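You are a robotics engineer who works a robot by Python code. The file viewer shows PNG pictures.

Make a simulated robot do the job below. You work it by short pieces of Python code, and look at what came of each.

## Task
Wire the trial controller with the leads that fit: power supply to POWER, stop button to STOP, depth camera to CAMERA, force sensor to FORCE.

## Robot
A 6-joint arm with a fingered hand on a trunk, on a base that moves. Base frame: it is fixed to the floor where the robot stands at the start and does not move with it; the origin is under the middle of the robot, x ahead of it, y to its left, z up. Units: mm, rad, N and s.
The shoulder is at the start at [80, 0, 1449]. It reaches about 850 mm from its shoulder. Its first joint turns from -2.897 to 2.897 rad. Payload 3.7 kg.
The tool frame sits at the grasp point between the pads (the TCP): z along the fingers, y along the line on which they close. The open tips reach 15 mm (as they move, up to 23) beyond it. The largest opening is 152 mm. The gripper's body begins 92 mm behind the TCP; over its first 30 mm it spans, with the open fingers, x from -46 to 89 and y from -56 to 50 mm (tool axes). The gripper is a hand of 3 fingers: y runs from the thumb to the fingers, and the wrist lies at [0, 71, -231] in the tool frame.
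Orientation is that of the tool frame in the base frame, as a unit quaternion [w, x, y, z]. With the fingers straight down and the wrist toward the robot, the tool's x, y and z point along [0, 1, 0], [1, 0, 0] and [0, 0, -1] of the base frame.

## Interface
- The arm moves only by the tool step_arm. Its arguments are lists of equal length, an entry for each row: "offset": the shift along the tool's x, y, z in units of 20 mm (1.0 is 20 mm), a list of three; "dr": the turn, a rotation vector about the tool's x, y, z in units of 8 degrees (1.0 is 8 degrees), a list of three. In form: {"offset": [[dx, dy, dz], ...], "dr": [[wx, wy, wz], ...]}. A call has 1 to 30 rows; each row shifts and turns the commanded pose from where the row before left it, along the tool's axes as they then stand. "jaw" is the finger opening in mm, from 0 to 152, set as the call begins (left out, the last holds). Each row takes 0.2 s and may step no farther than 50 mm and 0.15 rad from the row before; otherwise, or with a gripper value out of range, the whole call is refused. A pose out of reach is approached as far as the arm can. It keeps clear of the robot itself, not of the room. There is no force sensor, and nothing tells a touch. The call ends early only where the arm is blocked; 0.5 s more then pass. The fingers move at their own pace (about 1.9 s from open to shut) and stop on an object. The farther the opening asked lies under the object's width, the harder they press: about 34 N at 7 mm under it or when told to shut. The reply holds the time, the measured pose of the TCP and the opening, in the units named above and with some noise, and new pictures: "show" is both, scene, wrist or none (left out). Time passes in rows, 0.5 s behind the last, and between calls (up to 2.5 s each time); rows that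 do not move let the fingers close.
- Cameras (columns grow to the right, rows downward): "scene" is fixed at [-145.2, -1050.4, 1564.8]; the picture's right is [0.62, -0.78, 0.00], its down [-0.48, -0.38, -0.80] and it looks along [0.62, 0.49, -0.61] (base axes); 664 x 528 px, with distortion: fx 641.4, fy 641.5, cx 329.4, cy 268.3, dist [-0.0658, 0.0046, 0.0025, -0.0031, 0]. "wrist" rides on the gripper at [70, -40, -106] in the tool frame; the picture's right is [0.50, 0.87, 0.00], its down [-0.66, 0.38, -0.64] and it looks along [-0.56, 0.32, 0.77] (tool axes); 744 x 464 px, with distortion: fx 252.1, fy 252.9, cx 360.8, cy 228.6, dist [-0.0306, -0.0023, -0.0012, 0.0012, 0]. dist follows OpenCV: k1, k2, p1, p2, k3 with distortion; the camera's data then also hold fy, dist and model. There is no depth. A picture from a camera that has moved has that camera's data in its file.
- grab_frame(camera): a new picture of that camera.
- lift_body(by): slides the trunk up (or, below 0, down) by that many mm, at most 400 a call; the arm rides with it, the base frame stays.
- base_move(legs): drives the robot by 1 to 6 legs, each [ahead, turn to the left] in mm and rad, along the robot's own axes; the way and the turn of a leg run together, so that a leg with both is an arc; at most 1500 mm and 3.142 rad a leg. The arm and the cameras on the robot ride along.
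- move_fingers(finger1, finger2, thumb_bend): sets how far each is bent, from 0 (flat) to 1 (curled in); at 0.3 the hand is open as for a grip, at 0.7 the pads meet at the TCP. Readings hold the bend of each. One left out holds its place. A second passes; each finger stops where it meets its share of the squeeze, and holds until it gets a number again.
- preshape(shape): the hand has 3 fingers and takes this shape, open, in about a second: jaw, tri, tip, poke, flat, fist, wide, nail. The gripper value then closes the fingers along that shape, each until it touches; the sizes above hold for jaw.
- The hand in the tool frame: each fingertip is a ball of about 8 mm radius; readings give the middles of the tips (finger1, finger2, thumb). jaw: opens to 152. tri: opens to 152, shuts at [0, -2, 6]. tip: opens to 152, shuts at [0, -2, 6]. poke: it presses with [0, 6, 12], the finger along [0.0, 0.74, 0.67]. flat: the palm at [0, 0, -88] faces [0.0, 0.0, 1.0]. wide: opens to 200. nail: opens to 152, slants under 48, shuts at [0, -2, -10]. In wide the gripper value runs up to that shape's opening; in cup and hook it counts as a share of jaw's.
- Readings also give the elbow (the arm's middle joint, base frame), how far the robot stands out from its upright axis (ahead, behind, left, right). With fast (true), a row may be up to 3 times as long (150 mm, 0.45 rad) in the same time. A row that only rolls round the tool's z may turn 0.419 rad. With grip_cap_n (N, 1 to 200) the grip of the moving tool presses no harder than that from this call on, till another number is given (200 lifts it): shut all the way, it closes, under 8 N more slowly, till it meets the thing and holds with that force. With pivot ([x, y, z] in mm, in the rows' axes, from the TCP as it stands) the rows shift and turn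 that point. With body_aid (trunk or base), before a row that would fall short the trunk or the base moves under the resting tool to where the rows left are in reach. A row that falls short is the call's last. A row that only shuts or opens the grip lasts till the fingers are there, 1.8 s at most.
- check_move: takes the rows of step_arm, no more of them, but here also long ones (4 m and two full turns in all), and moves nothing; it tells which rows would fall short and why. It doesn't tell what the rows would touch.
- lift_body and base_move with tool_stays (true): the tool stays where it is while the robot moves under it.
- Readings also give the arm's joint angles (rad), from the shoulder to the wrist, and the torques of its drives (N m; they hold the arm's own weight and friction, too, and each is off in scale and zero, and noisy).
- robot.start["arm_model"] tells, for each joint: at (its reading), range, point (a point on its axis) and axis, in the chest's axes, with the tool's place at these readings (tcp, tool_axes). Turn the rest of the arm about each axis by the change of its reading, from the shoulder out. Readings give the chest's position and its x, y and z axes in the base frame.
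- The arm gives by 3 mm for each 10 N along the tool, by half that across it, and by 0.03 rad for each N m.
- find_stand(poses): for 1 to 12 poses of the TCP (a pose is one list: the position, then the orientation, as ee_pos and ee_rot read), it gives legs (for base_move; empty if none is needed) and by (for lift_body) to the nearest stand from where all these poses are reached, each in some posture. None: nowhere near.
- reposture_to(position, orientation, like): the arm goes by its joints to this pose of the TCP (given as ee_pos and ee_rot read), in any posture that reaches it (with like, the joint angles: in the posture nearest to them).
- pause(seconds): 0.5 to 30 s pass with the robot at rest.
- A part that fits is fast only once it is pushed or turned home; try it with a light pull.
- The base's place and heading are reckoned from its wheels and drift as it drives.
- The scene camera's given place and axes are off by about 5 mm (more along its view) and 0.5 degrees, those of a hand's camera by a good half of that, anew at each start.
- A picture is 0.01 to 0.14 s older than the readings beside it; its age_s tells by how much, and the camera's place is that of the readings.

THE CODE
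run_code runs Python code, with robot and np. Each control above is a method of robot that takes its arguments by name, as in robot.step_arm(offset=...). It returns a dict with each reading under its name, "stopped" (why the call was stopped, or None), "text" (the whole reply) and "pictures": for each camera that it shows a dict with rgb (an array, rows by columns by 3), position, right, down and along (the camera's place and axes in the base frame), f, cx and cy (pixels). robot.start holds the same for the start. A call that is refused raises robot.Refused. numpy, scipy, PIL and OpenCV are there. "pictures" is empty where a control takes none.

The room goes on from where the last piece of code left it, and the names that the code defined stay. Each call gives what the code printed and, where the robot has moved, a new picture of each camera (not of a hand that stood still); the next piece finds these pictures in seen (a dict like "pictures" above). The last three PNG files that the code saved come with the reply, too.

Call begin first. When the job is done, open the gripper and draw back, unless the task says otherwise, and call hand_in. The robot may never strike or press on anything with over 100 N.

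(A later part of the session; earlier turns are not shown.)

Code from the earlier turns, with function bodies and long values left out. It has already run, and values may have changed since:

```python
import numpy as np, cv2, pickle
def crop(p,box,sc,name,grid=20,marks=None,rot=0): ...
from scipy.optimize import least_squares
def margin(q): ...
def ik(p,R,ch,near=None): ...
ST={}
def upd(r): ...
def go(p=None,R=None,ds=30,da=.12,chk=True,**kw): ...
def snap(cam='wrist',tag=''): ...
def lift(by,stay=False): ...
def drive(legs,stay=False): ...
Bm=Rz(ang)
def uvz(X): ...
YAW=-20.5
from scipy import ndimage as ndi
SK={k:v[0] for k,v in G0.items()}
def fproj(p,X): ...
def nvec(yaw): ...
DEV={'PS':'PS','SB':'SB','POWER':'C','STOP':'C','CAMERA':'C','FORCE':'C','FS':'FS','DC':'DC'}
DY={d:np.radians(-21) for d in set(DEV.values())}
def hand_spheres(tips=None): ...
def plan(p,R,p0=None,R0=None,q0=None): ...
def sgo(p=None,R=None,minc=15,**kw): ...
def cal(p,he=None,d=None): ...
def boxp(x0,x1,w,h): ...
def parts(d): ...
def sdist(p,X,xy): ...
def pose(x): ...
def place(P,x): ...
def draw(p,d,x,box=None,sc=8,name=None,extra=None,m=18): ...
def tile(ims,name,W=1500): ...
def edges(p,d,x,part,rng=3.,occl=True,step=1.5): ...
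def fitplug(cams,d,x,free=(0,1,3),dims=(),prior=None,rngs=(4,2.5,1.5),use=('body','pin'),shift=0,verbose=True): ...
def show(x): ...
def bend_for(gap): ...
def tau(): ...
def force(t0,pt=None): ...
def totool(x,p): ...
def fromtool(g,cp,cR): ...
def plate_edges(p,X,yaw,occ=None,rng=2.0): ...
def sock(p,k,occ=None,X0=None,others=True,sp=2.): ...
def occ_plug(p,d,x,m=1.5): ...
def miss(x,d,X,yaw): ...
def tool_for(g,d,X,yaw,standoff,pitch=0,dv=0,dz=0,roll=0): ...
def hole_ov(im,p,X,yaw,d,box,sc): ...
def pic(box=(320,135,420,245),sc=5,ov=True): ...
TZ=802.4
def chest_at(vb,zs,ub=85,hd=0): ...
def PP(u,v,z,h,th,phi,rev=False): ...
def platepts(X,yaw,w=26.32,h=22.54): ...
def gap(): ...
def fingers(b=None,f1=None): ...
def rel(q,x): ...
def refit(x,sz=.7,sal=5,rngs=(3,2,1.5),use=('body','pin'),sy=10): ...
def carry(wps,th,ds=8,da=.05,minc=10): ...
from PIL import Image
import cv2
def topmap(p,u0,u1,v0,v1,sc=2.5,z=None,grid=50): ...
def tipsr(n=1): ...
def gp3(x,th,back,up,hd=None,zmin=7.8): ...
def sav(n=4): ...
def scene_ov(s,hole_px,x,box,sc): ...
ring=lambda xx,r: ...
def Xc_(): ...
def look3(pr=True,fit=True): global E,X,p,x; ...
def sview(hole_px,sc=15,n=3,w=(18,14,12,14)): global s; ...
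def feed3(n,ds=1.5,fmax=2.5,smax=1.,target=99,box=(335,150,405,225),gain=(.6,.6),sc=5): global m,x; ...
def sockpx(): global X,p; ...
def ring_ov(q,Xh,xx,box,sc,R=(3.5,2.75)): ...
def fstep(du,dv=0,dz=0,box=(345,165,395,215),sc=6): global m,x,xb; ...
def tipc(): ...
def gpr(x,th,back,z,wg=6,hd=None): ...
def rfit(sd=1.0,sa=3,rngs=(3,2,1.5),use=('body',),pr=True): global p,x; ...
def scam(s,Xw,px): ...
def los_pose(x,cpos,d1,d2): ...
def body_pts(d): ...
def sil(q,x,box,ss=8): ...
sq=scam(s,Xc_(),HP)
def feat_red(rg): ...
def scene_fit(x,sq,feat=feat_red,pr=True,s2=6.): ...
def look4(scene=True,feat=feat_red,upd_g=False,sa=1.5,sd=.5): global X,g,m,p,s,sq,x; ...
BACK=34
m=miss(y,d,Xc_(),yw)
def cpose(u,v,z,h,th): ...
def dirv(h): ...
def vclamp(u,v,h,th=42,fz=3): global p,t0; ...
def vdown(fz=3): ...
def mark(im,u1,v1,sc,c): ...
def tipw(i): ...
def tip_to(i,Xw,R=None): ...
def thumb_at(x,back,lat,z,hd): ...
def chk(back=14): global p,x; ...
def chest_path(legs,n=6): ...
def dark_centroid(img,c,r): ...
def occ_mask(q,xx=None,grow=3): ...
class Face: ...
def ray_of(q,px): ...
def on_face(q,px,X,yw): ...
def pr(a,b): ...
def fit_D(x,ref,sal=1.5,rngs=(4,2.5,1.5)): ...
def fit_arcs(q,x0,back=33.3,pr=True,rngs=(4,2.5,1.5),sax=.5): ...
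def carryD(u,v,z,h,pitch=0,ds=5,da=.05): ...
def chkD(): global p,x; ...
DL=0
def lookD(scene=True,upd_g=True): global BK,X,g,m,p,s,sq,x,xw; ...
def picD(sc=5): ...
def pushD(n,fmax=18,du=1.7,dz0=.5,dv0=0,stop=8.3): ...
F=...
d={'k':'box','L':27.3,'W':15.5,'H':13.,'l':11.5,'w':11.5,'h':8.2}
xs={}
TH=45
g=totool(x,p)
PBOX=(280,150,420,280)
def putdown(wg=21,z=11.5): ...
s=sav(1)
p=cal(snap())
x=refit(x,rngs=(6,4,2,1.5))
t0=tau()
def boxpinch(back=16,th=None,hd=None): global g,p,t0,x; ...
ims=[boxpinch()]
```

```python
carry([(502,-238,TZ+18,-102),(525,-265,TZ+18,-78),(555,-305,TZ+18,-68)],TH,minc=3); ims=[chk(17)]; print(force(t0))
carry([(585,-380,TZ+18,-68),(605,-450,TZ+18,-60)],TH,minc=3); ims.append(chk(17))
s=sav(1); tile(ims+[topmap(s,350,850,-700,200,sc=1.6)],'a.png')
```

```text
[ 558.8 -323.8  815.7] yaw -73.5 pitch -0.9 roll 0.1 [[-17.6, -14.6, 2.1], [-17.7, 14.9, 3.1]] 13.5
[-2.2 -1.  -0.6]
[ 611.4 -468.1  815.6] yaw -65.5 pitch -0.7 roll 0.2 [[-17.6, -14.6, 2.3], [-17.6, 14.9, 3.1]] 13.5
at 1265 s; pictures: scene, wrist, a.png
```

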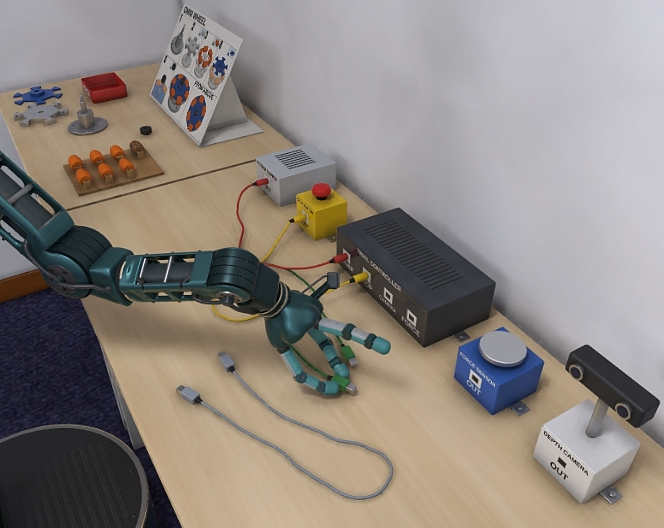

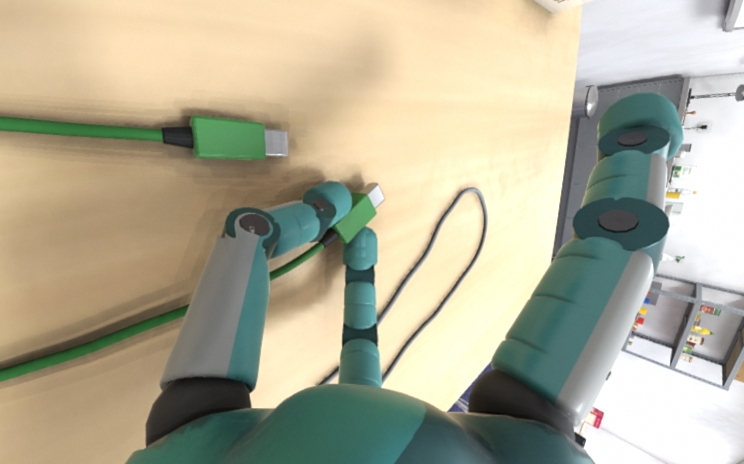

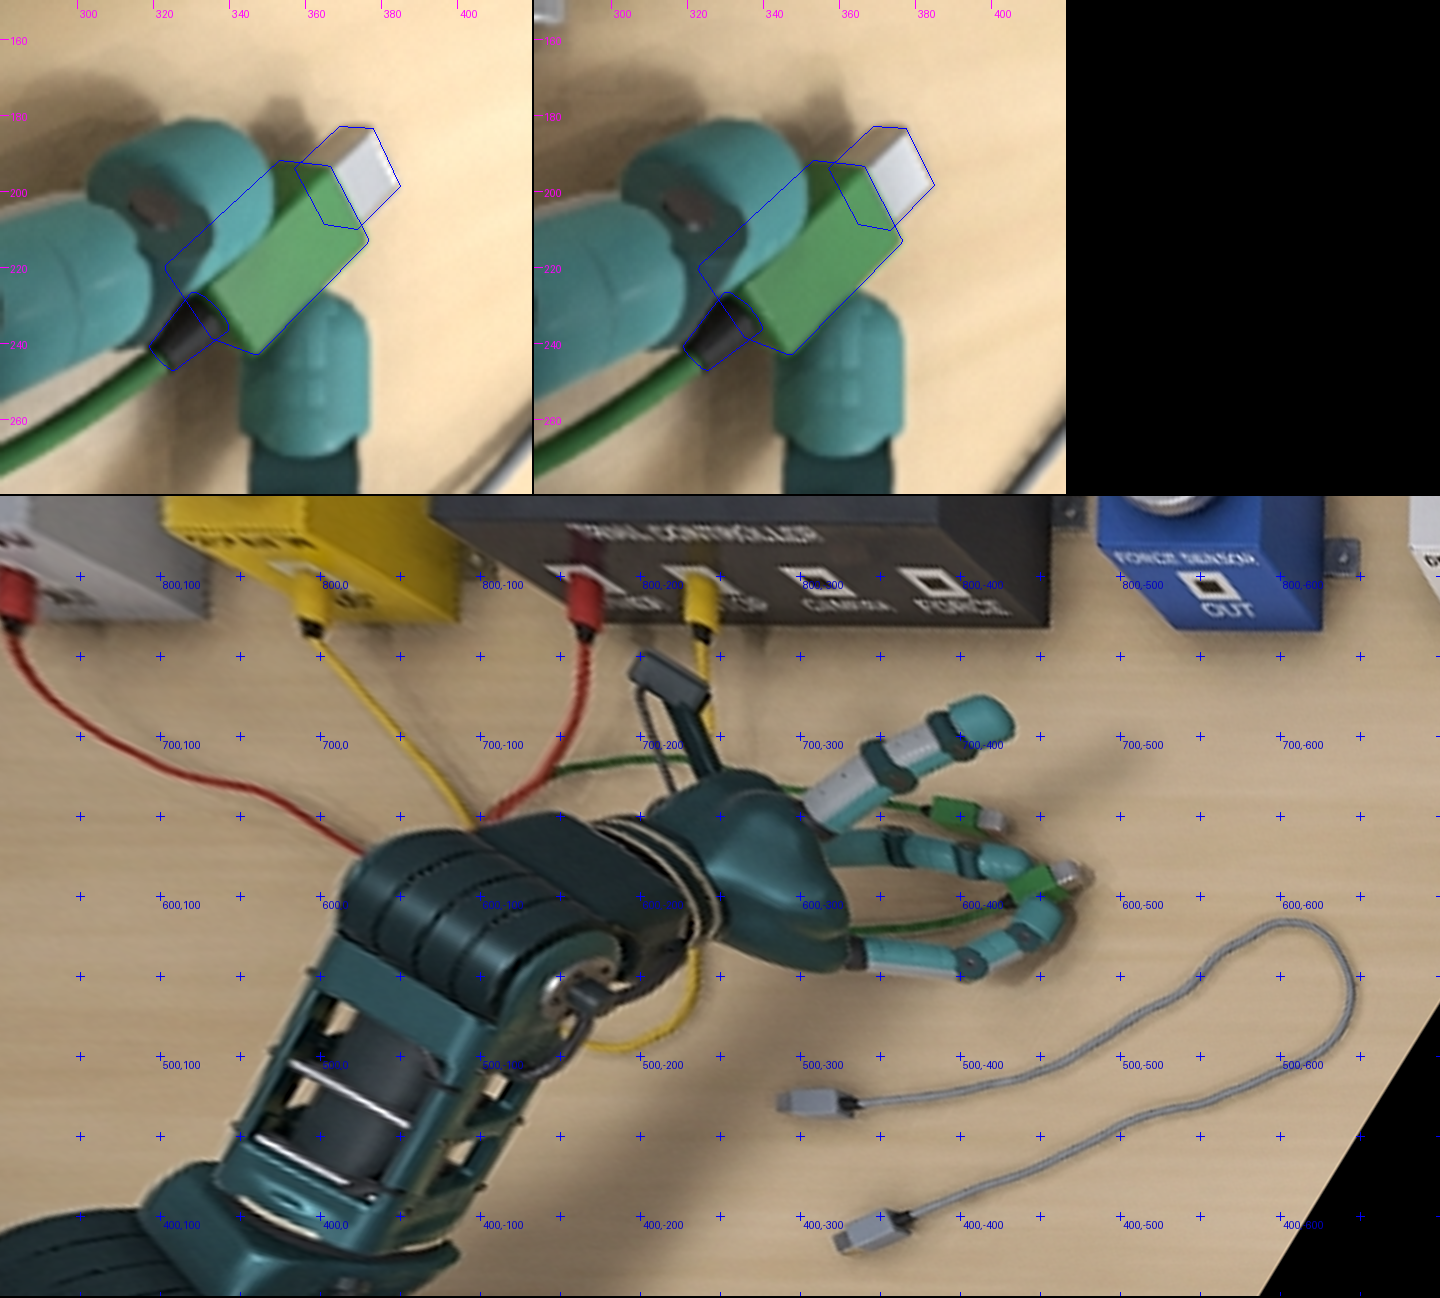

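```python
for vb in (-220,-270,-320,-370):
  for zs_ in (1130,1230,1300):
    ch=chest_at(vb,zs_,82,-1.5)
    def mg(u,v,z,h,th):
        L=ik(*PP(u,v,z,h,th,30),ch); return round(max([margin(q) for q in L]),2) if L else None
    print(vb,zs_,'FS',[mg(752,-579,841,-1,th) for th in (40,45,50)],'FORCE',[mg(756,-414,841,-1,th) for th in (40,45,50)],'g2',[mg(652,-393,810,-103,th) for th in (40,45,50)])
```

```text
-220 1130 FS [None, None, None] FORCE [np.float64(0.0), np.float64(0.04), np.float64(0.09)] g2 [np.float64(0.33), np.float64(0.36), np.float64(0.4)]
-220 1230 FS [None, None, None] FORCE [np.float64(0.22), np.float64(0.26), np.float64(0.3)] g2 [np.float64(0.49), np.float64(0.47), np.float64(0.45)]
-220 1300 FS [None, None, None] FORCE [np.float64(0.44), np.float64(0.46), np.float64(0.5)] g2 [np.float64(0.4), np.float64(0.35), np.float64(0.3)]
-270 1130 FS [np.float64(0.17), np.float64(0.14), np.float64(0.16)] FORCE [None, np.float64(0.04), np.float64(0.09)] g2 [np.float64(0.3), np.float64(0.33), np.float64(0.36)]
-270 1230 FS [None, None, np.float64(0.44)] FORCE [np.float64(0.21), np.float64(0.25), np.float64(0.31)] g2 [np.float64(0.39), np.float64(0.38), np.float64(0.36)]
-270 1300 FS [None, None, None] FORCE [np.float64(0.4), np.float64(0.44), np.float64(0.5)] g2 [np.float64(0.29), np.float64(0.25), np.float64(0.2)]
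-320 1130 FS [np.float64(0.04), np.float64(0.06), np.float64(0.1)] FORCE [None, np.float64(0.05), np.float64(0.11)] g2 [np.float64(0.27), np.float64(0.3), np.float64(0.32)]
-320 1230 FS [np.float64(0.29), np.float64(0.3), np.float64(0.32)] FORCE [np.float64(0.22), np.float64(0.27), np.float64(0.33)] g2 [np.float64(0.3), np.float64(0.28), np.float64(0.26)]
-320 1300 FS [None, None, np.float64(0.45)] FORCE [np.float64(0.41), np.float64(0.46), np.float64(0.52)] g2 [np.float64(0.19), np.float64(0.14), np.float64(0.1)]
-370 1130 FS [None, np.float64(0.03), np.float64(0.08)] FORCE [np.float64(0.02), np.float64(0.07), np.float64(0.13)] g2 [np.float64(0.26), np.float64(0.28), np.float64(0.3)]
-370 1230 FS [np.float64(0.22), np.float64(0.25), np.float64(0.3)] FORCE [np.float64(0.24), np.float64(0.3), np.float64(0.37)] g2 [np.float64(0.2), np.float64(0.18), np.float64(0.16)]
-370 1300 FS [np.float64(0.44), np.float64(0.46), np.float64(0.49)] FORCE [np.float64(0.43), np.float64(0.49), np.float64(0.56)] g2 [np.float64(0.08), np.float64(0.03), None]
at 1265 s; pictures: none, as the robot has not moved
```

```python
legs=[[-60,0],[0,-np.pi/2+.025],[380,0],[0,np.pi/2-.015],[58,0]]
carry([(605,-450,TZ+28,-58)],TH,minc=3)
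q=ST['q']; out=[]
for ch in chest_path(legs,5):
    L=ik(ST['cp'],ST['cR'],ch,q)
    if not L: out.append(None); continue
    out.append((round(margin(L[0]),2),round(np.abs(L[0]-q).max(),2))); q=L[0]
print([(float(a[0]),float(a[1])) if a else None for a in out]); print(uvz(ch[0]))
```

```text
[(0.63, 0.05), (0.66, 0.06), (0.7, 0.07), (0.74, 0.07), (0.78, 0.08), (0.74, 0.35), (0.74, 0.35), (0.77, 0.36), (0.84, 0.35), (0.65, 0.34), (0.82, 0.37), (0.77, 0.2), (0.74, 0.16), (0.74, 0.16), (0.76, 0.16), (0.69, 0.31), (0.65, 0.33), (0.61, 0.35), (0.59, 0.36), (0.58, 0.37), (0.56, 0.05), (0.55, 0.05), (0.53, 0.05), (0.52, 0.04), (0.5, 0.04)]
[  73.1 -360.1 1231.6]
at 1266 s; pictures: scene, wrist
```

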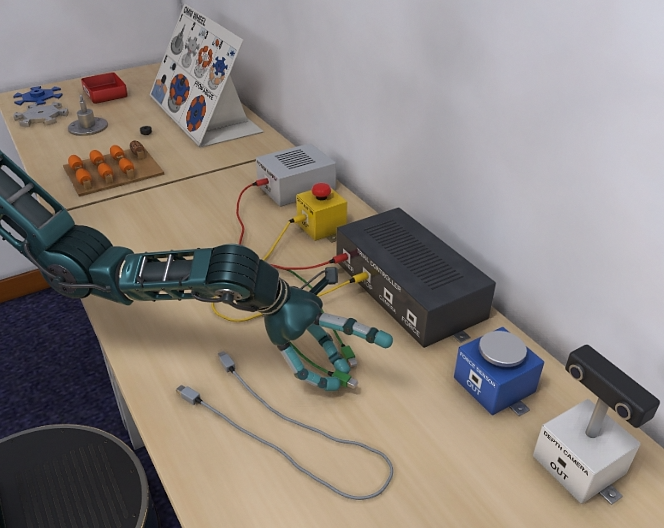

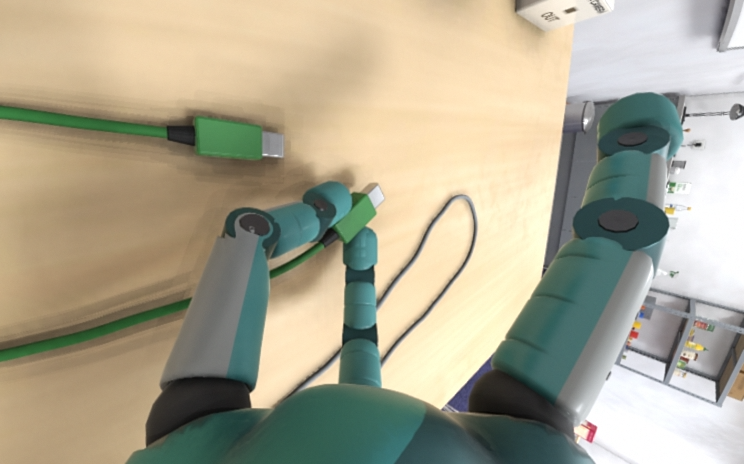

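```python
c0=ST['cp'].copy(); R0=ST['cR'].copy()
legs[-1][0]=63
r=drive(legs,stay=True); print(r['text'][:400])
print(uvz(ST['ch'][0]), np.degrees(np.arctan2(ST['ch'][1][1,0],ST['ch'][1][0,0]))-YAW, (ST['cp']-c0)@Bm, gap())
tile([chk(17)],'a.png')
```

```text
clock: 1302.7
ee_pos: [415.3, -634.0, 837.7]
ee_rot: [0.312, 0.841, -0.382, 0.223]
finger_gap: 109.0
shape: fingers
bend: [0.02, 0.64, 0.68]
fingertips: [[98.9, 57.1, -12.4], [-16.0, 9.5, 6.6], [1.0, -14.6, 7.9]]
joint angles: [-0.028, 0.175, 0.0, 2.016, 0.03, -1.497, 1.824]
joint torques: [-0.02, 8.33, 0.53, 5.83, -0.27, 0.64, -0.12]
elbow: [110.9, -429.1, 904.1]
trunk travel left (down, up): [-5
[  77.4 -356.7 1232.6] -2.1568879584986327 [ 1.689 -1.505 -1.467] 13.5
[ 614.1 -469.2  825. ] yaw -62.5 pitch 1.1 roll 1.0 [[-17.9, -14.7, 2.2], [-17.2, 14.8, 2.6]] 13.5
at 1303 s; pictures: scene, wrist, a.png
```

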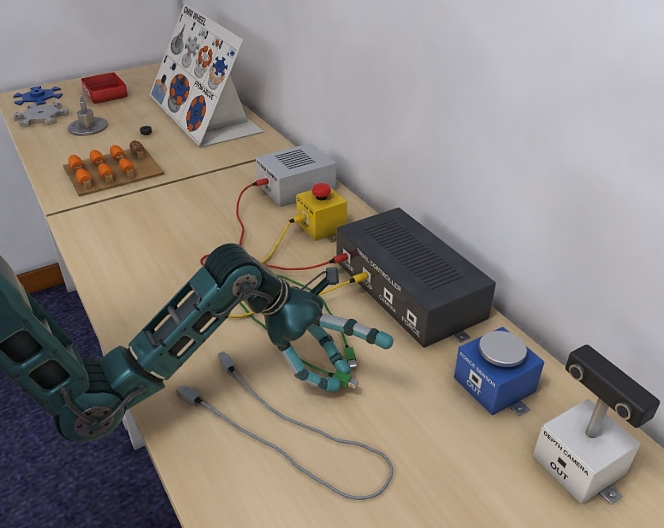

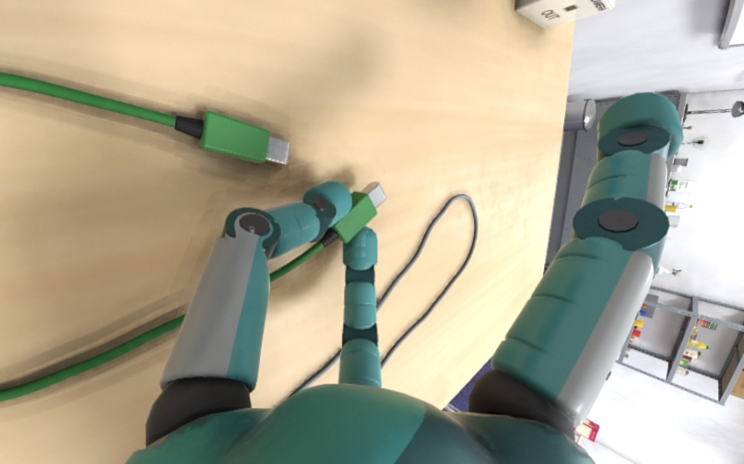

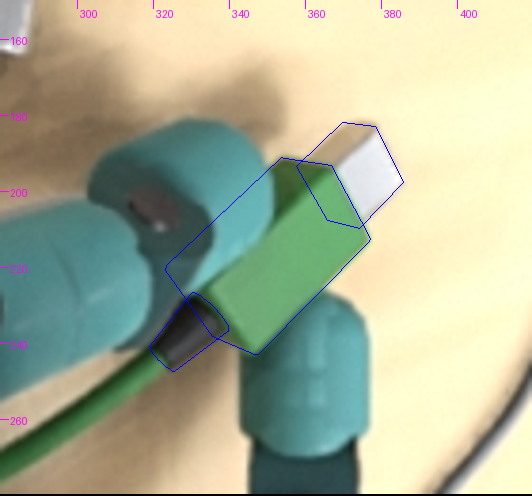

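```python
g=totool(x,p)
carry([(625,-500,TZ+28,-42),(660,-555,TZ+34,-18),(692,-579,TZ+43,2)],TH,minc=8)
ims=[chk(17)]; k='FS'; yw=DY[DEV[k]]; print(np.degrees(yw)-YAW, uvz(SK[k]))
X,n=sock(p,k,occ_plug(p,d,x,3),sp=8); print(uvz(X),n)
ims.append(pic((300,60,440,260),4)); tile(ims,'a.png')
```

```text
[ 711.2 -582.1  842.6] yaw -5.1 pitch 5.4 roll 1.6 [[-17.3, -14.8, 2.5], [-18.1, 14.7, 2.7]] 13.5
-1.1628072028807068 [ 771.  -578.9  838.6]
[ 773.2 -581.8  839.9] [[23, 7, 23, 6]]
at 1310 s; pictures: scene, wrist, a.png
```

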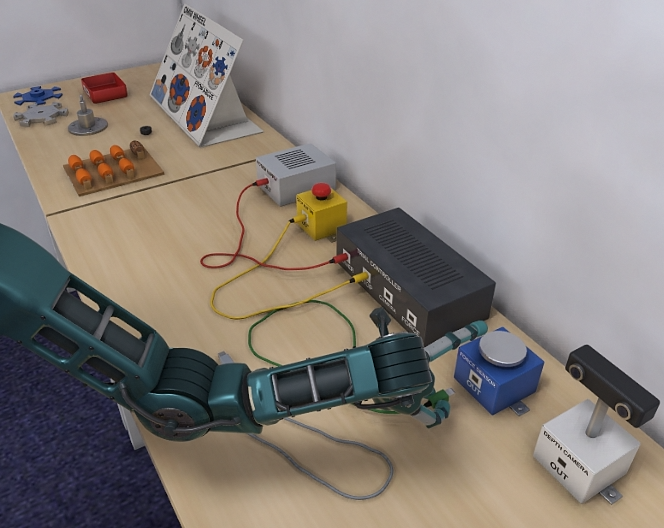

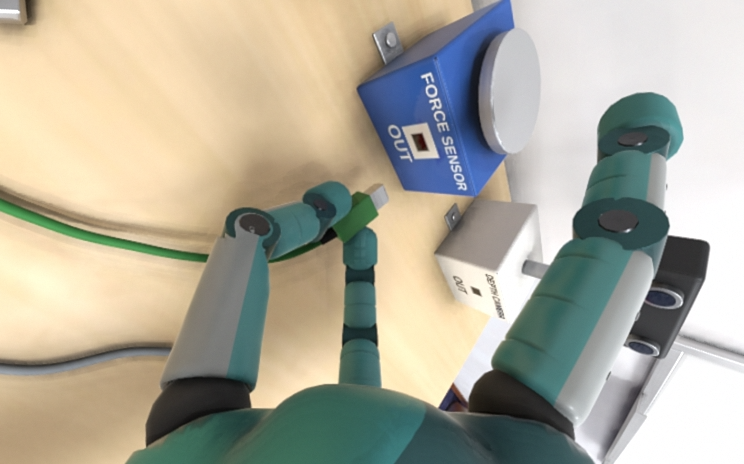

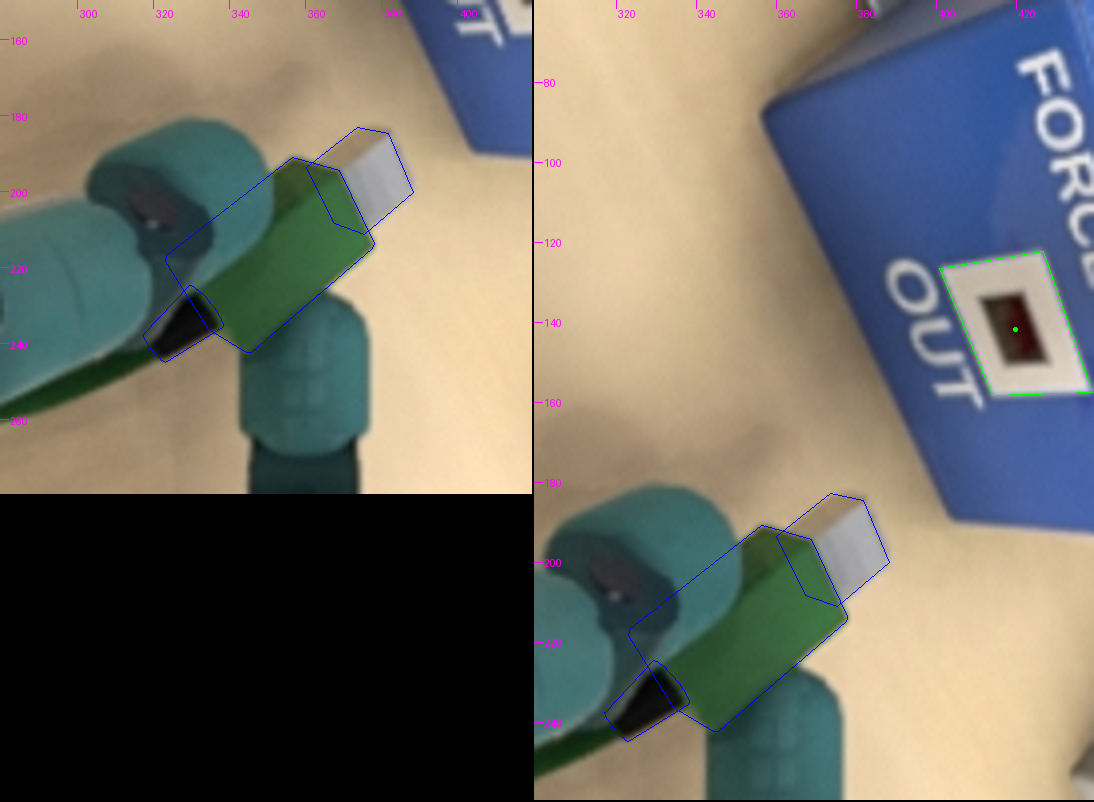

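```python
g=totool(x,p)
go(hold=1,grip_cap_n=24); fingers(.76); upd(robot.pause(seconds=1)); print(tipsr()); ims=[chk(17)]; g=totool(x,p)
upd(robot.pause(seconds=2)); ims.append(chk(17)); g=totool(x,p)
tile(ims,'a.png')
```

```text
([(114.2, 0.0, -12.4), (22.8, 0.1, 8.7), (4.8, 0.1, 4.1)], [0.02, 0.61, 0.71])
[ 711.2 -584.9  842.5] yaw -5.3 pitch 4.6 roll 0.5 [[-17.6, -15.6, -1.1], [-16.6, 8.6, 8.4]] 10.0
[ 710.9 -586.4  844.4] yaw -7.6 pitch 9.9 roll 1.5 [[-17.2, -14.8, -1.2], [-16.3, 9.6, 7.9]] 10.0
at 1315 s; pictures: scene, wrist, a.png
```

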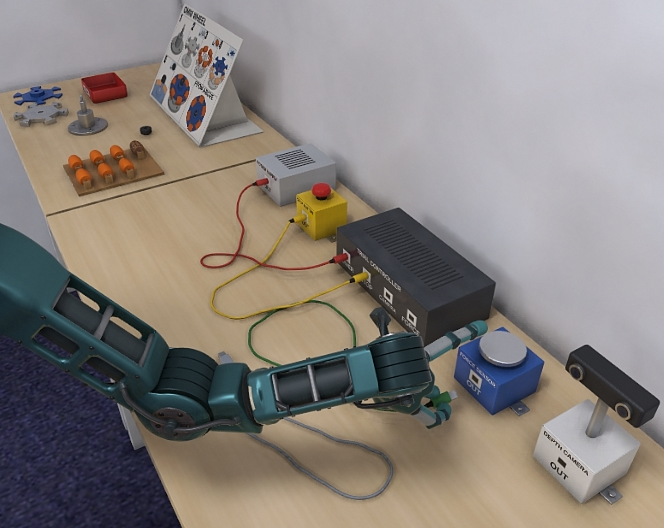

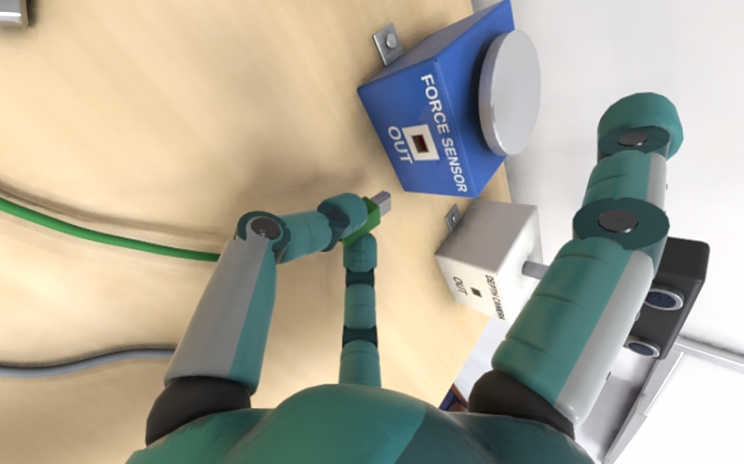

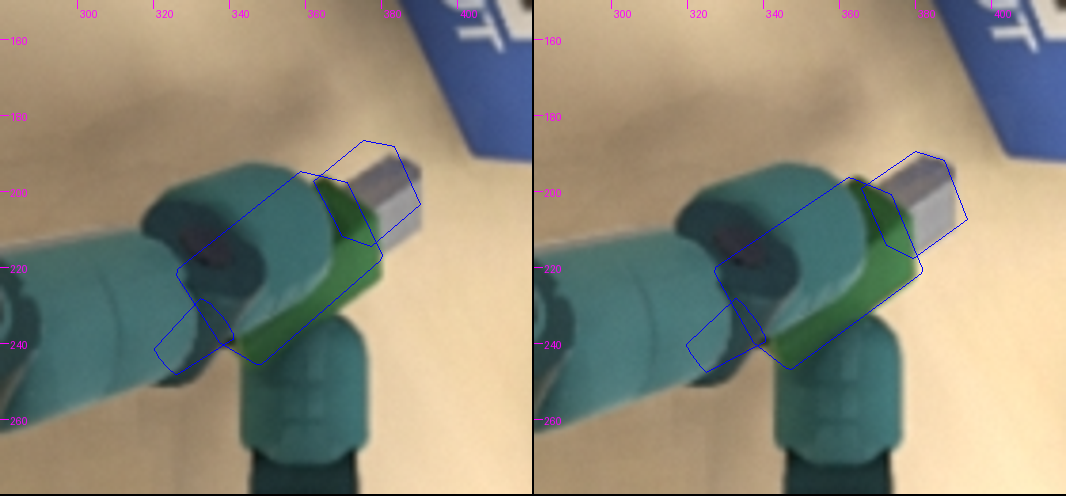

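```python
p=cal(snap()); s=sav(3)
best=None
for r0 in (10,22):
    x0=x.copy(); x0[5]=np.radians(r0); c0=tipc()-ST['cR']@np.zeros(3)
    pr=lambda a,dd: np.r_[(place(np.array([[-17,0,2.]]),a)[0]-c0)/2.,(a[3:]-x0[3:])/np.radians(15)]
    x0[:3]+=c0-place(np.array([[-17,0,2.]]),x0)[0]
    y,_,_,E=fitplug([p],d,x0,free=range(6),prior=pr,rngs=(5,3,2,1.5)); print(show(y),rel(p,y))
tile([draw(p,d,y,(330,170,410,260),8),crop(p,(330,170,410,260),8,None),crop(s,(410,360,500,430),10,None),crop(p,(400,120,445,165),14,None)],'a.png')
```

```text
fit n [[20, 34]] med res 0.27 px
[ 711.  -587.5  843.9] yaw -9.9 pitch 5.2 roll 27.6 [[-16.6, -13.9, 4.4], [-17.5, 12.0, 2.0]]
  fit n [[20, 34]] med res 0.27 px
[ 711.  -587.5  843.9] yaw -9.9 pitch 5.2 roll 27.6 [[-16.6, -13.9, 4.5], [-17.5, 12.0, 2.0]]
at 1315 s; pictures: none, as the robot has not moved
```

View /workdir/runs/start0/a.png

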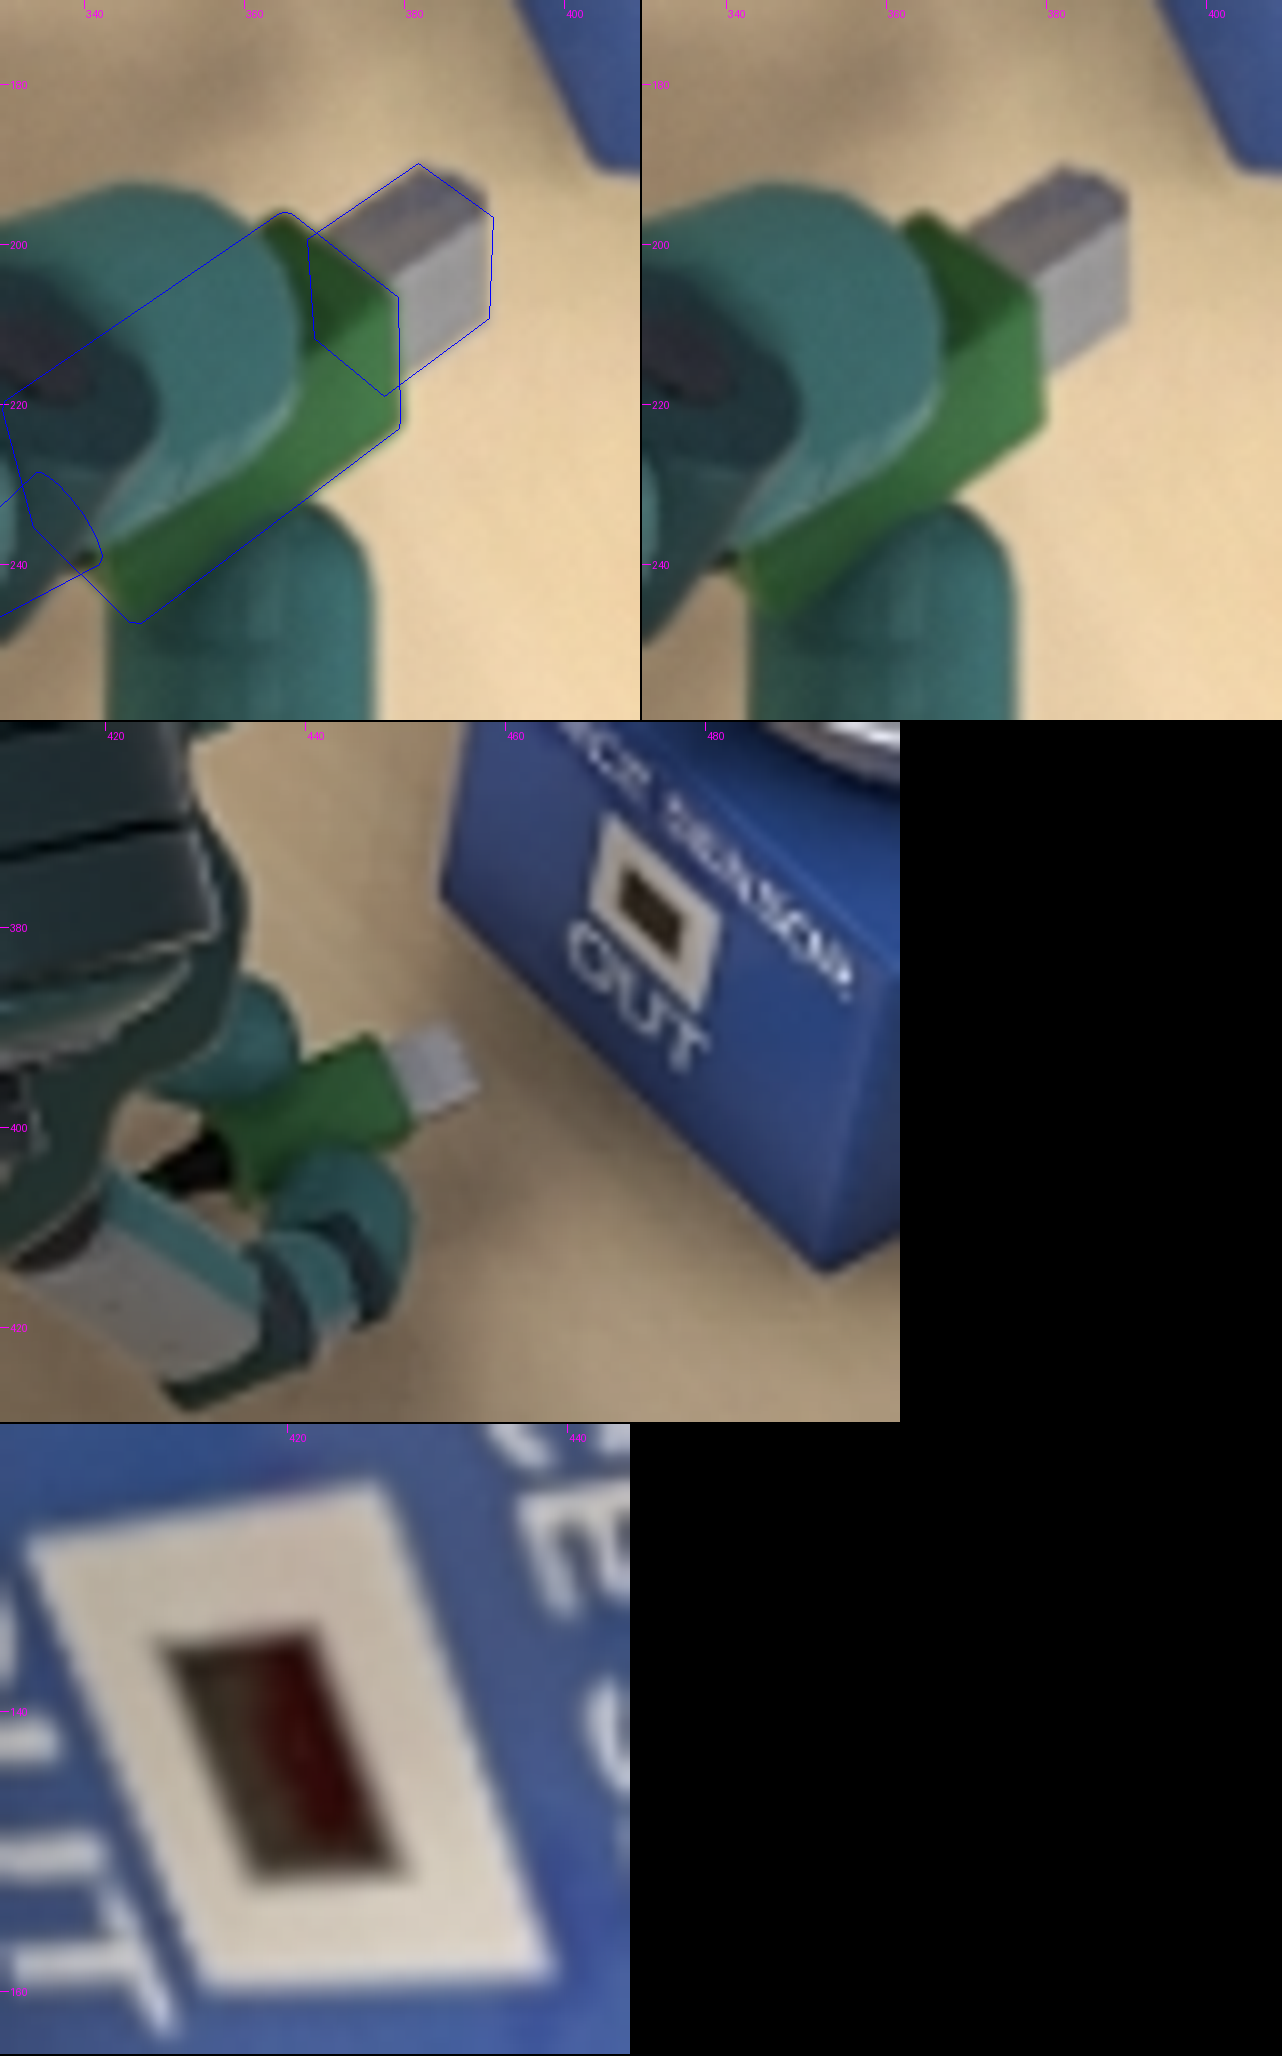

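```python
x=y; g=totool(x,p); X,n=sock(p,k,occ_plug(p,d,x,3),X0=X,sp=8); print(uvz(X))
HP=dark_centroid(s['rgb'],(474.7,378.7),5.0); print(HP)
pt,Rt=tool_for(g,d,X,yw,30); print(plan(pt,Rt))
pt2,Rt2=tool_for(g,d,X,yw,-11); print(plan(pt2,Rt2,pt,Rt))
```

```text
[ 772.4 -582.5  840.4]
[474.158 379.093]
(np.float64(0.05475619176225566), np.float64(21.518154937196684), array([ 0.359,  0.67 ,  0.   ,  1.334,  0.227, -1.945,  0.311]))
(np.float64(0.07524330193809892), np.float64(6.584775724382098), array([ 0.33 ,  0.802,  0.   ,  1.071,  0.216, -1.811,  0.308]))
at 1315 s; pictures: none, as the robot has not moved
```

```python
for dz in (0,40,60,80):
    ch=(ST['ch'][0]+[0,0,dz],ST['ch'][1]); print(dz,[round(margin(ik(a,b,ch,ST['q'])[0]),2) if ik(a,b,ch) else None for a,b in ((ST['cp'],ST['cR']),(pt,Rt),(pt2,Rt2))])
lift(50,stay=True)
sgo(pt,Rt,ds=5,da=.04,minc=8,hold=3)
def fitJ(cams,x,pr,rngs=(3,2,1.5),use=(('body','pin'),('body',)),sb=.25,free=range(6)):
    x=np.array(x,float); free=list(free); b=np.zeros(len(cams)); Pp=parts(d)
    for rng in rngs:
        E=[[edges(c,d,x,pt,rng if i==0 else min(rng,2.2),step=1.5 if i==0 else 1.) for pt in u] for i,(c,u) in enumerate(zip(cams,use))]
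        def f(y):
            xx=x.copy(); xx[free]=y[:len(free)]; bb=y[len(free):]
            return np.concatenate([(sdist(c,place(Pp[pt],xx),e)-b_)/.4 for c,u,ee,b_ in zip(cams,use,E,bb) for pt,e in zip(u,ee) if len(e)]+[pr(xx)*3,bb/sb*3])
        o=least_squares(f,np.r_[x[free],b],loss='soft_l1',x_scale='jac'); x[free]=o.x[:len(free)]; b=o.x[len(free):]
    return x,b,[[len(e) for e in ee] for ee in E],np.median(np.abs(o.fun))*.4
def rep(x): return 'miss %s yaw %.1f pitch %.1f roll %.1f'%(miss(x,d,X,yw).round(2),np.degrees(x[3]-yw),np.degrees(x[4]),np.degrees(x[5]))
def lookB(sd=1.5,sa=4,rngs=(3,2,1.5),upd_g=True,sp=3,usew=('body','pin'),scene=True):
    global p,x,X,m,s,sq,g,F
    p=cal(snap()); xg=fromtool(g,p['cp'],p['cR']); X,n=sock(p,k,occ_plug(p,d,xg,3),X0=X,sp=sp); F=force(t0)
    c0=place(np.array([[-BACK,0,0.]]),xg)[0]
    pr=lambda a: np.r_[(place(np.array([[-BACK,0,0.]]),a)[0]-c0)/sd,(a[3:]-xg[3:])/np.radians(sa)]
    x,b,ne,r=fitJ([p],xg,pr,rngs,use=(usew,)); print('W',rep(x),'b',b.round(2),ne,'F',F,'gap',gap(),'X',uvz(X),n[0])
    if scene:
        s=sav(3); sq=scam(s,X,HP); x,b,ne,r=fitJ([p,sq],x,pr,(2.2,2,1.5),use=(usew,('body',))); print('J',rep(x),'b',b.round(2),ne,'res %.2f'%r,rel(p,x))
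    m=miss(x,d,X,yw)
    if upd_g: g=totool(x,p)
def picB(sw=6,ss=11,ov=True):
    c=fproj(p,np.array([x[:3],X])).mean(0); bw=(c[0]-55,c[1]-50,c[0]+50,c[1]+50); bw=[int(v) for v in bw]
    c=fproj(sq,np.array([x[:3],X])).mean(0); bs=[int(v) for v in (c[0]-36,c[1]-24,c[0]+26,c[1]+30)]
    if not ov: return [crop(p,bw,sw,None),crop(sq,bs,ss,None)]
    return [hole_ov(draw(p,d,x,bw,sw),p,X,yw,d,bw,sw),hole_ov(draw(sq,d,x,bs,ss),sq,X,yw,d,bs,ss)]
BACK=17; t0=tau(); lookB(); tile(picB(),'a.png')
```

```text
0 [np.float64(0.08), np.float64(0.06), np.float64(0.2)]
40 [np.float64(0.18), np.float64(0.19), np.float64(0.33)]
60 [np.float64(0.23), np.float64(0.25), np.float64(0.4)]
80 [np.float64(0.29), np.float64(0.32), np.float64(0.49)]
W miss [-31.54   1.51   0.3 ] yaw 0.8 pitch 0.3 roll -0.5 b [0.01] [[21, 34]] F [0. 0. 0.] gap 10.0 X [ 773.8 -583.4  840.3] [22, 19, 23, 19]
J miss [-31.27   0.99  -0.01] yaw 0.8 pitch 0.5 roll -0.5 b [ 0.04 -0.11] [[21, 34], [4]] res 0.23 [[-16.9, -13.6, 4.6], [-17.4, 12.3, 2.4]]
at 1320 s; pictures: scene, wrist, a.png
```

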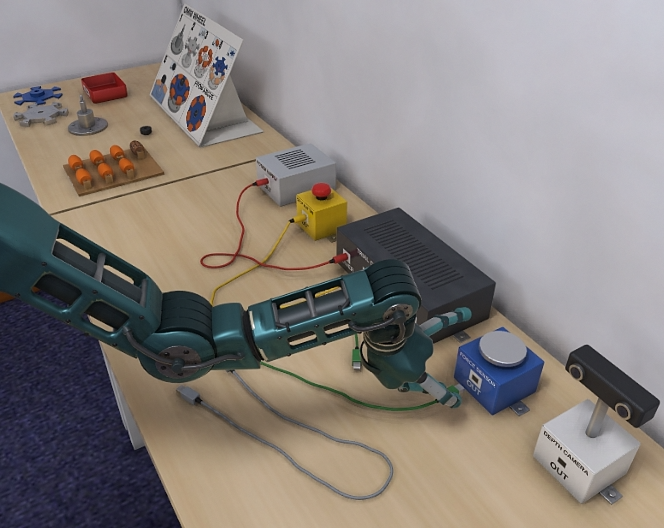

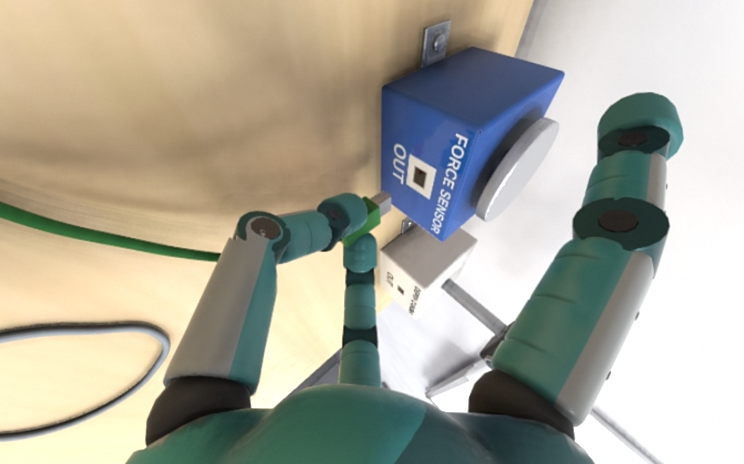

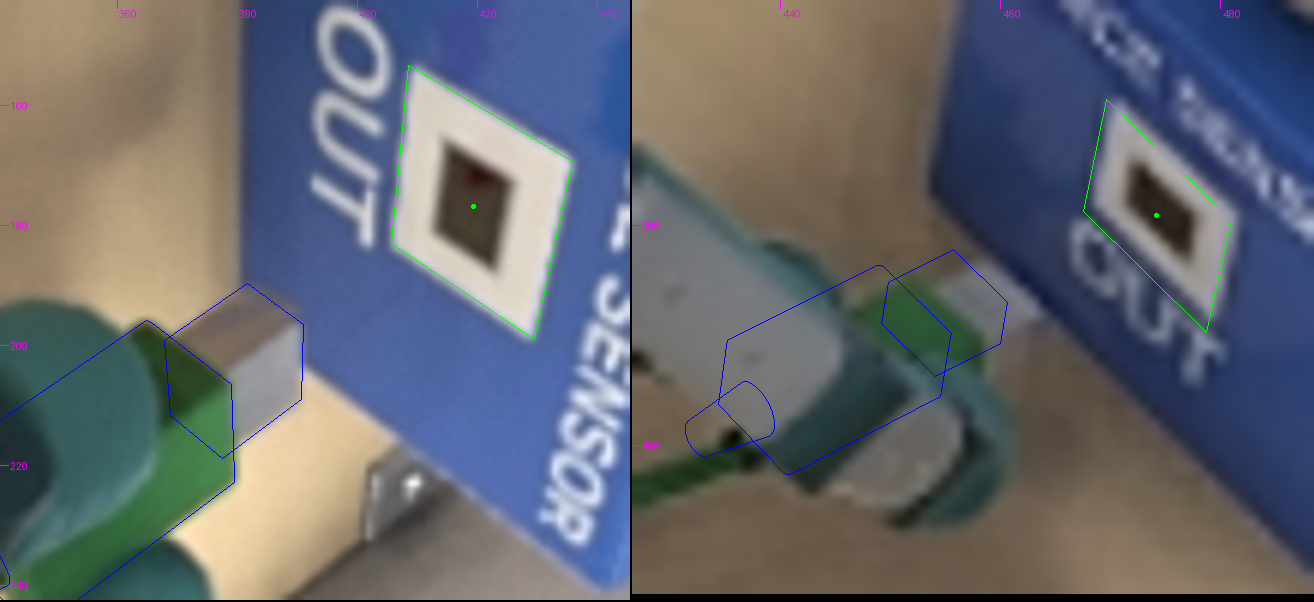

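```python
src='''
from scipy.ndimage import gaussian_filter, binary_dilation, map_coordinates
S0=robot.start['pictures']['scene']
def boxfaces(x0,x1,w,h):
    P=lambda a,b,c:[a,b*w/2,c*h/2]
    return [(np.array([0,0,1.]),[P(x0,-1,1),P(x1,-1,1),P(x1,1,1),P(x0,1,1)]),(np.array([0,0,-1.]),[P(x0,-1,-1),P(x1,-1,-1),P(x1,1,-1),P(x0,1,-1)]),
            (np.array([0,1.,0]),[P(x0,1,-1),P(x1,1,-1),P(x1,1,1),P(x0,1,1)]),(np.array([0,-1.,0]),[P(x0,-1,-1),P(x1,-1,-1),P(x1,-1,1),P(x0,-1,1)]),
            (np.array([-1.,0,0]),[P(x0,-1,-1),P(x0,1,-1),P(x0,1,1),P(x0,-1,1)]),(np.array([1.,0,0]),[P(x1,-1,-1),P(x1,1,-1),P(x1,1,1),P(x1,-1,1)])]
def render(q,x,box,ss=10,lvis=None,sig=.6):
    "coverage maps: background, then faces; seen from behind (nose drawn first)"
    t,R=pose(x); W,H=box[2]-box[0],box[3]-box[1]; Lb=np.zeros((H*ss,W*ss),np.uint8); l=d['l'] if lvis is None else max(.01,min(lvis,d['l']))
    for j,Fs in enumerate((boxfaces(0,l,d['w'],d['h']),boxfaces(-d['L'],0,d['W'],d['H']))):
        for i,(n,P) in enumerate(Fs):
            Pw=np.array(P)@R.T+t
            if (R@n)@(q['position']-Pw[0])>0:
                uv=(fproj(q,Pw)-np.array(box[:2])+.5)*ss-.5; cv2.fillConvexPoly(Lb,np.round(uv*16).astype(np.int32),1+6*j+i,cv2.LINE_8,4)
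    return {l_:gaussian_filter(cv2.resize((Lb==l_).astype(np.float32),(W,H),interpolation=cv2.INTER_AREA),sig) for l_ in np.unique(Lb)}
def photo(q,x,box,ok,lvis=None,ret=False,sig=.6):
    C=render(q,x,box,lvis=lvis,sig=sig); I=np.sqrt(q['rgb'][box[1]:box[3],box[0]:box[2]].astype(float)+5); Bg=np.sqrt(S0['rgb'][box[1]:box[3],box[0]:box[2]].astype(float)+5)
    Y,Xx=np.mgrid[-1:1:1j*I.shape[0],-1:1:1j*I.shape[1]]; r=[]; out=np.zeros_like(I)
    Cs=[C[l_] for l_ in C if l_>0]; A=[]
    for c in range(3):
        b=C[0]*Bg[...,c]; A.append(np.stack([b,b*Xx,b*Y,b*Xx*Y,b*Xx*Xx,b*Y*Y]+[Cc*(c==c2)*10 for c2 in range(3) for Cc in Cs]+[b*(c==0)*.1,b*(c==2)*.1],-1))
    A=np.stack(A,2); Ao=A[ok].reshape(-1,A.shape[-1]); y=I[ok].ravel(); w=np.ones(len(y))
    for it in range(2):
        co=np.linalg.solve((Ao*w[:,None]).T@Ao+np.eye(Ao.shape[1])*.05,(Ao*w[:,None]).T@y); r=Ao@co-y; w=1/np.sqrt(1+(r/.5)**2)
    if ret: return np.clip((A@co)**2-5,0,255).astype(np.uint8)
    return r
def plate_px(s,X,yw):
    "pixel of the plate's centre in the scene picture"
    q=scam(s,X,HP); q.pop('teal',None)
    for rng in (2.5,2):
        E=plate_edges(q,X,yw,None,rng); sd=np.array([a for a,b in E]); P=np.array([b for a,b in E]); C=fproj(q,platepts(X,yw))[1:]
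        N=np.array([[(C[(i+1)%4]-C[i])[1],-(C[(i+1)%4]-C[i])[0]] for i in range(4)]); N/=np.linalg.norm(N,axis=1)[:,None]
        A=np.c_[N[sd],np.ones(len(sd))]; b=((P-C[sd])*N[sd]).sum(1); o=least_squares(lambda a:A@a-b,np.zeros(3),loss='soft_l1',f_scale=.15).x
        q['cx']+=o[0]; q['cy']+=o[1]
    return fproj(q,X)[0],o[2],np.bincount(sd,minlength=4)
def scene_mask(q,x,back=7,grow=3):
    P=np.r_[boxp(-back,0,d['W'],d['H']),boxp(0,d['l'],d['w'],d['h'])]; uv=fproj(q,place(P,x))
    box=(int(uv[:,0].min())-6,int(uv[:,1].min())-6,int(uv[:,0].max())+7,int(uv[:,1].max())+7)
    M=np.zeros((box[3]-box[1],box[2]-box[0]),np.uint8); cv2.fillConvexPoly(M,np.round(cv2.convexHull((uv-box[:2]).astype(np.float32))[:,0]).astype(np.int32),1)
    rg=q['rgb'][box[1]:box[3],box[0]:box[2]].astype(float); S=rg.sum(2)+10
    teal=((rg[...,1]-rg[...,0])/S>.055)&((rg[...,2]-rg[...,0])/S>.055)&((rg[...,2]-rg[...,1])/S<.07)
    ok=binary_dilation(M>0,iterations=grow)&~binary_dilation(ndi.binary_opening(teal,np.ones((2,2))),iterations=1)
    Yy,Xx=np.mgrid[box[1]:box[3],box[0]:box[2]]; t=np.array(ST['r']['fingertips'])
    C,rad=hand_spheres(); Cw=ST['cp']+C@ST['cR'].T; dist=np.linalg.norm(Cw-q['position'],axis=1); dp=np.linalg.norm(x[:3]-q['position'])
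    for c,r_,ds in zip(fproj(q,Cw),rad,dist):
        if ds<dp+2: ok&=np.hypot(Xx-c[0],Yy-c[1])>r_*q['f']/ds*MG
    return box,ok
MG=1.05
def scan_DL(x,DLs,back=7,ref=None):
    ref=DL if ref is None else ref
    v=X-p['position']; v/=np.linalg.norm(v); box,ok=scene_mask(scam(s,X-v*ref,HP),x,back); out=[]
    for dl in DLs:
        Xc=X-v*dl; r=photo(scam(s,Xc,HP),x,box,ok,lvis=(Xc-x[:3])@nvec(yw)); out.append(np.mean(np.sqrt(1+(r/.4)**2)-1))
    return np.array(out)
def fit_off(x,dl,back=7):
    "free shift of the plug in the scene picture, split along and across the wrist camera's line of sight"
    v=X-p['position']; v/=np.linalg.norm(v); Xc=X-v*dl; q=scam(s,Xc,HP); box,ok=scene_mask(q,x,back); e=(fproj(q,x[:3]+v)-fproj(q,x[:3]))[0]; n=np.array([-e[1],e[0]])/np.linalg.norm(e)
    def f(a):
        qq=dict(q); o=a[0]*e+a[1]*n; qq['cx']+=o[0]; qq['cy']+=o[1]; return photo(qq,x,box,ok,lvis=(X-v*(dl+a[0])-x[:3])@nvec(yw))
    o=least_squares(f,[0,0],jac=lambda a:np.array([(f(a+h)-f(a-h))/(2*h.sum()) for h in np.diag([.4,.25])]).T,loss='soft_l1',f_scale=.4,max_nfev=12)
    qq=dict(q); of=o.x[0]*e+o.x[1]*n; qq['cx']+=of[0]; qq['cy']+=of[1]
    im=photo(qq,x,box,ok,lvis=(X-v*(dl+o.x[0])-x[:3])@nvec(yw),ret=True); re=s['rgb'][box[1]:box[3],box[0]:box[2]].copy(); im[~ok]=re[~ok]//2
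    return dl+o.x[0],o.x[1],np.sqrt(np.mean(o.fun**2)),Image.fromarray(np.hstack([re,im])).resize((2*re.shape[1]*10,re.shape[0]*10),Image.BICUBIC)
'''
open('h10.py','w').write(src); exec(src)
print(plate_px(s,X,yw)); HP=plate_px(s,X,yw)[0]
DL=4; print(scan_DL(x,np.arange(-2,10,1.)).round(2))
a=fit_off(x,4); print(a[:3]); tile([a[3]],'a.png')
```

```text
(array([474.913, 378.473]), np.float64(-0.09200221777654352), array([23, 19, 23, 19]))
[0.86 0.8  0.76 0.65 0.54 0.4  0.31 0.26 0.34 0.5  0.69 0.88]
(np.float64(4.914131462609277), np.float64(0.2338275140125493), np.float64(0.3247335573828224))
at 1320 s; pictures: a.png
```

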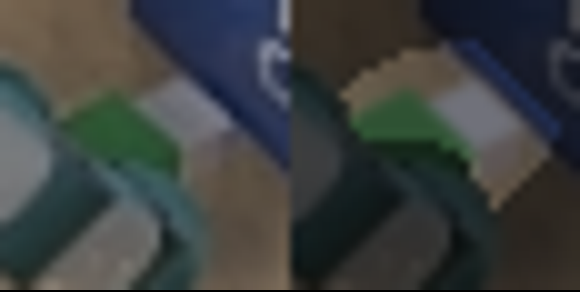

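```python
def lookB(sd=1.,sa=3,rngs=(3,2,1.5),upd_g=True,sp=3,usew=('body','pin'),scene=True,track=True):
    global p,x,X,m,s,sq,g,F,DL,IM
    p=cal(snap()); xg=fromtool(g,p['cp'],p['cR']); F=force(t0); n=[0]
    if track: X,n=sock(p,k,occ_plug(p,d,xg,3),X0=X,sp=sp)
    c0=place(np.array([[-BACK,0,0.]]),xg)[0]
    pr=lambda a: np.r_[(place(np.array([[-BACK,0,0.]]),a)[0]-c0)/sd,(a[3:]-xg[3:])/np.radians(sa)]
    x,b,ne,r=fitJ([p],xg,pr,rngs,use=(usew,)); tx=''
    if scene:
        s=sav(3); dl,cr,rms,IM=fit_off(x,DL); tx='DL %.1f cross %.2f rms %.2f'%(dl,cr,rms)
        if abs(dl-DL)<3.5 and scene!='see': DL=dl
    sq=scam(s,Xc_(),HP); m=miss(x,d,Xc_(),yw)
    print('miss',m.round(2),'ypr %.1f %.1f %.1f'%(np.degrees(x[3]-yw),np.degrees(x[4]),np.degrees(x[5])),'F',F,'gap',gap(),tx,'X',uvz(X),n[0],ne,rel(p,x))
    if upd_g: g=totool(x,p)
def picB(sw=6,ss=11,ov=True):
    c=fproj(p,np.array([x[:3],X])).mean(0); bw=[int(v) for v in (c[0]-55,c[1]-50,c[0]+50,c[1]+50)]
    c=fproj(sq,np.array([x[:3],X])).mean(0); bs=[int(v) for v in (c[0]-32,c[1]-24,c[0]+24,c[1]+30)]
    if not ov: return [crop(p,bw,sw,None),crop(sq,bs,ss,None)]
    return [hole_ov(draw(p,d,x,bw,sw),p,X,yw,d,bw,sw),hole_ov(draw(sq,d,x,bs,ss),sq,Xc_(),yw,d,bs,ss)]
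def align(st,dv=0,dz=0,pitch=0,ds=3):
    sgo(*tool_for(g,d,Xc_(),yw,st,pitch=pitch,dv=dv,dz=dz),ds=ds,da=.03,minc=0,hold=3)
DL=4.9; lookB(); align(12); lookB(); tile(picB()+[IM],'a.png')
```

```text
miss [-28.08  -2.12  -2.08] ypr 1.5 0.8 -0.9 F [0. 0. 0.] gap 10.0 DL 5.4 cross 0.30 rms 0.32 X [ 773.8 -583.4  840.3] [23, 19, 23, 19] [[21, 34]] [[-17.0, -13.7, 4.5], [-17.2, 12.2, 2.5]]
miss [-13.08   0.64   1.4 ] ypr -0.6 0.4 0.1 F [ 0.8  0.4 -1.3] gap 10.0 DL 4.0 cross 0.25 rms 0.30 X [ 773.6 -583.4  839.5] [21, 15, 21, 18] [[21, 33]] [[-16.8, -13.8, 4.5], [-17.3, 12.1, 2.5]]
at 1322 s; pictures: scene, wrist, a.png
```

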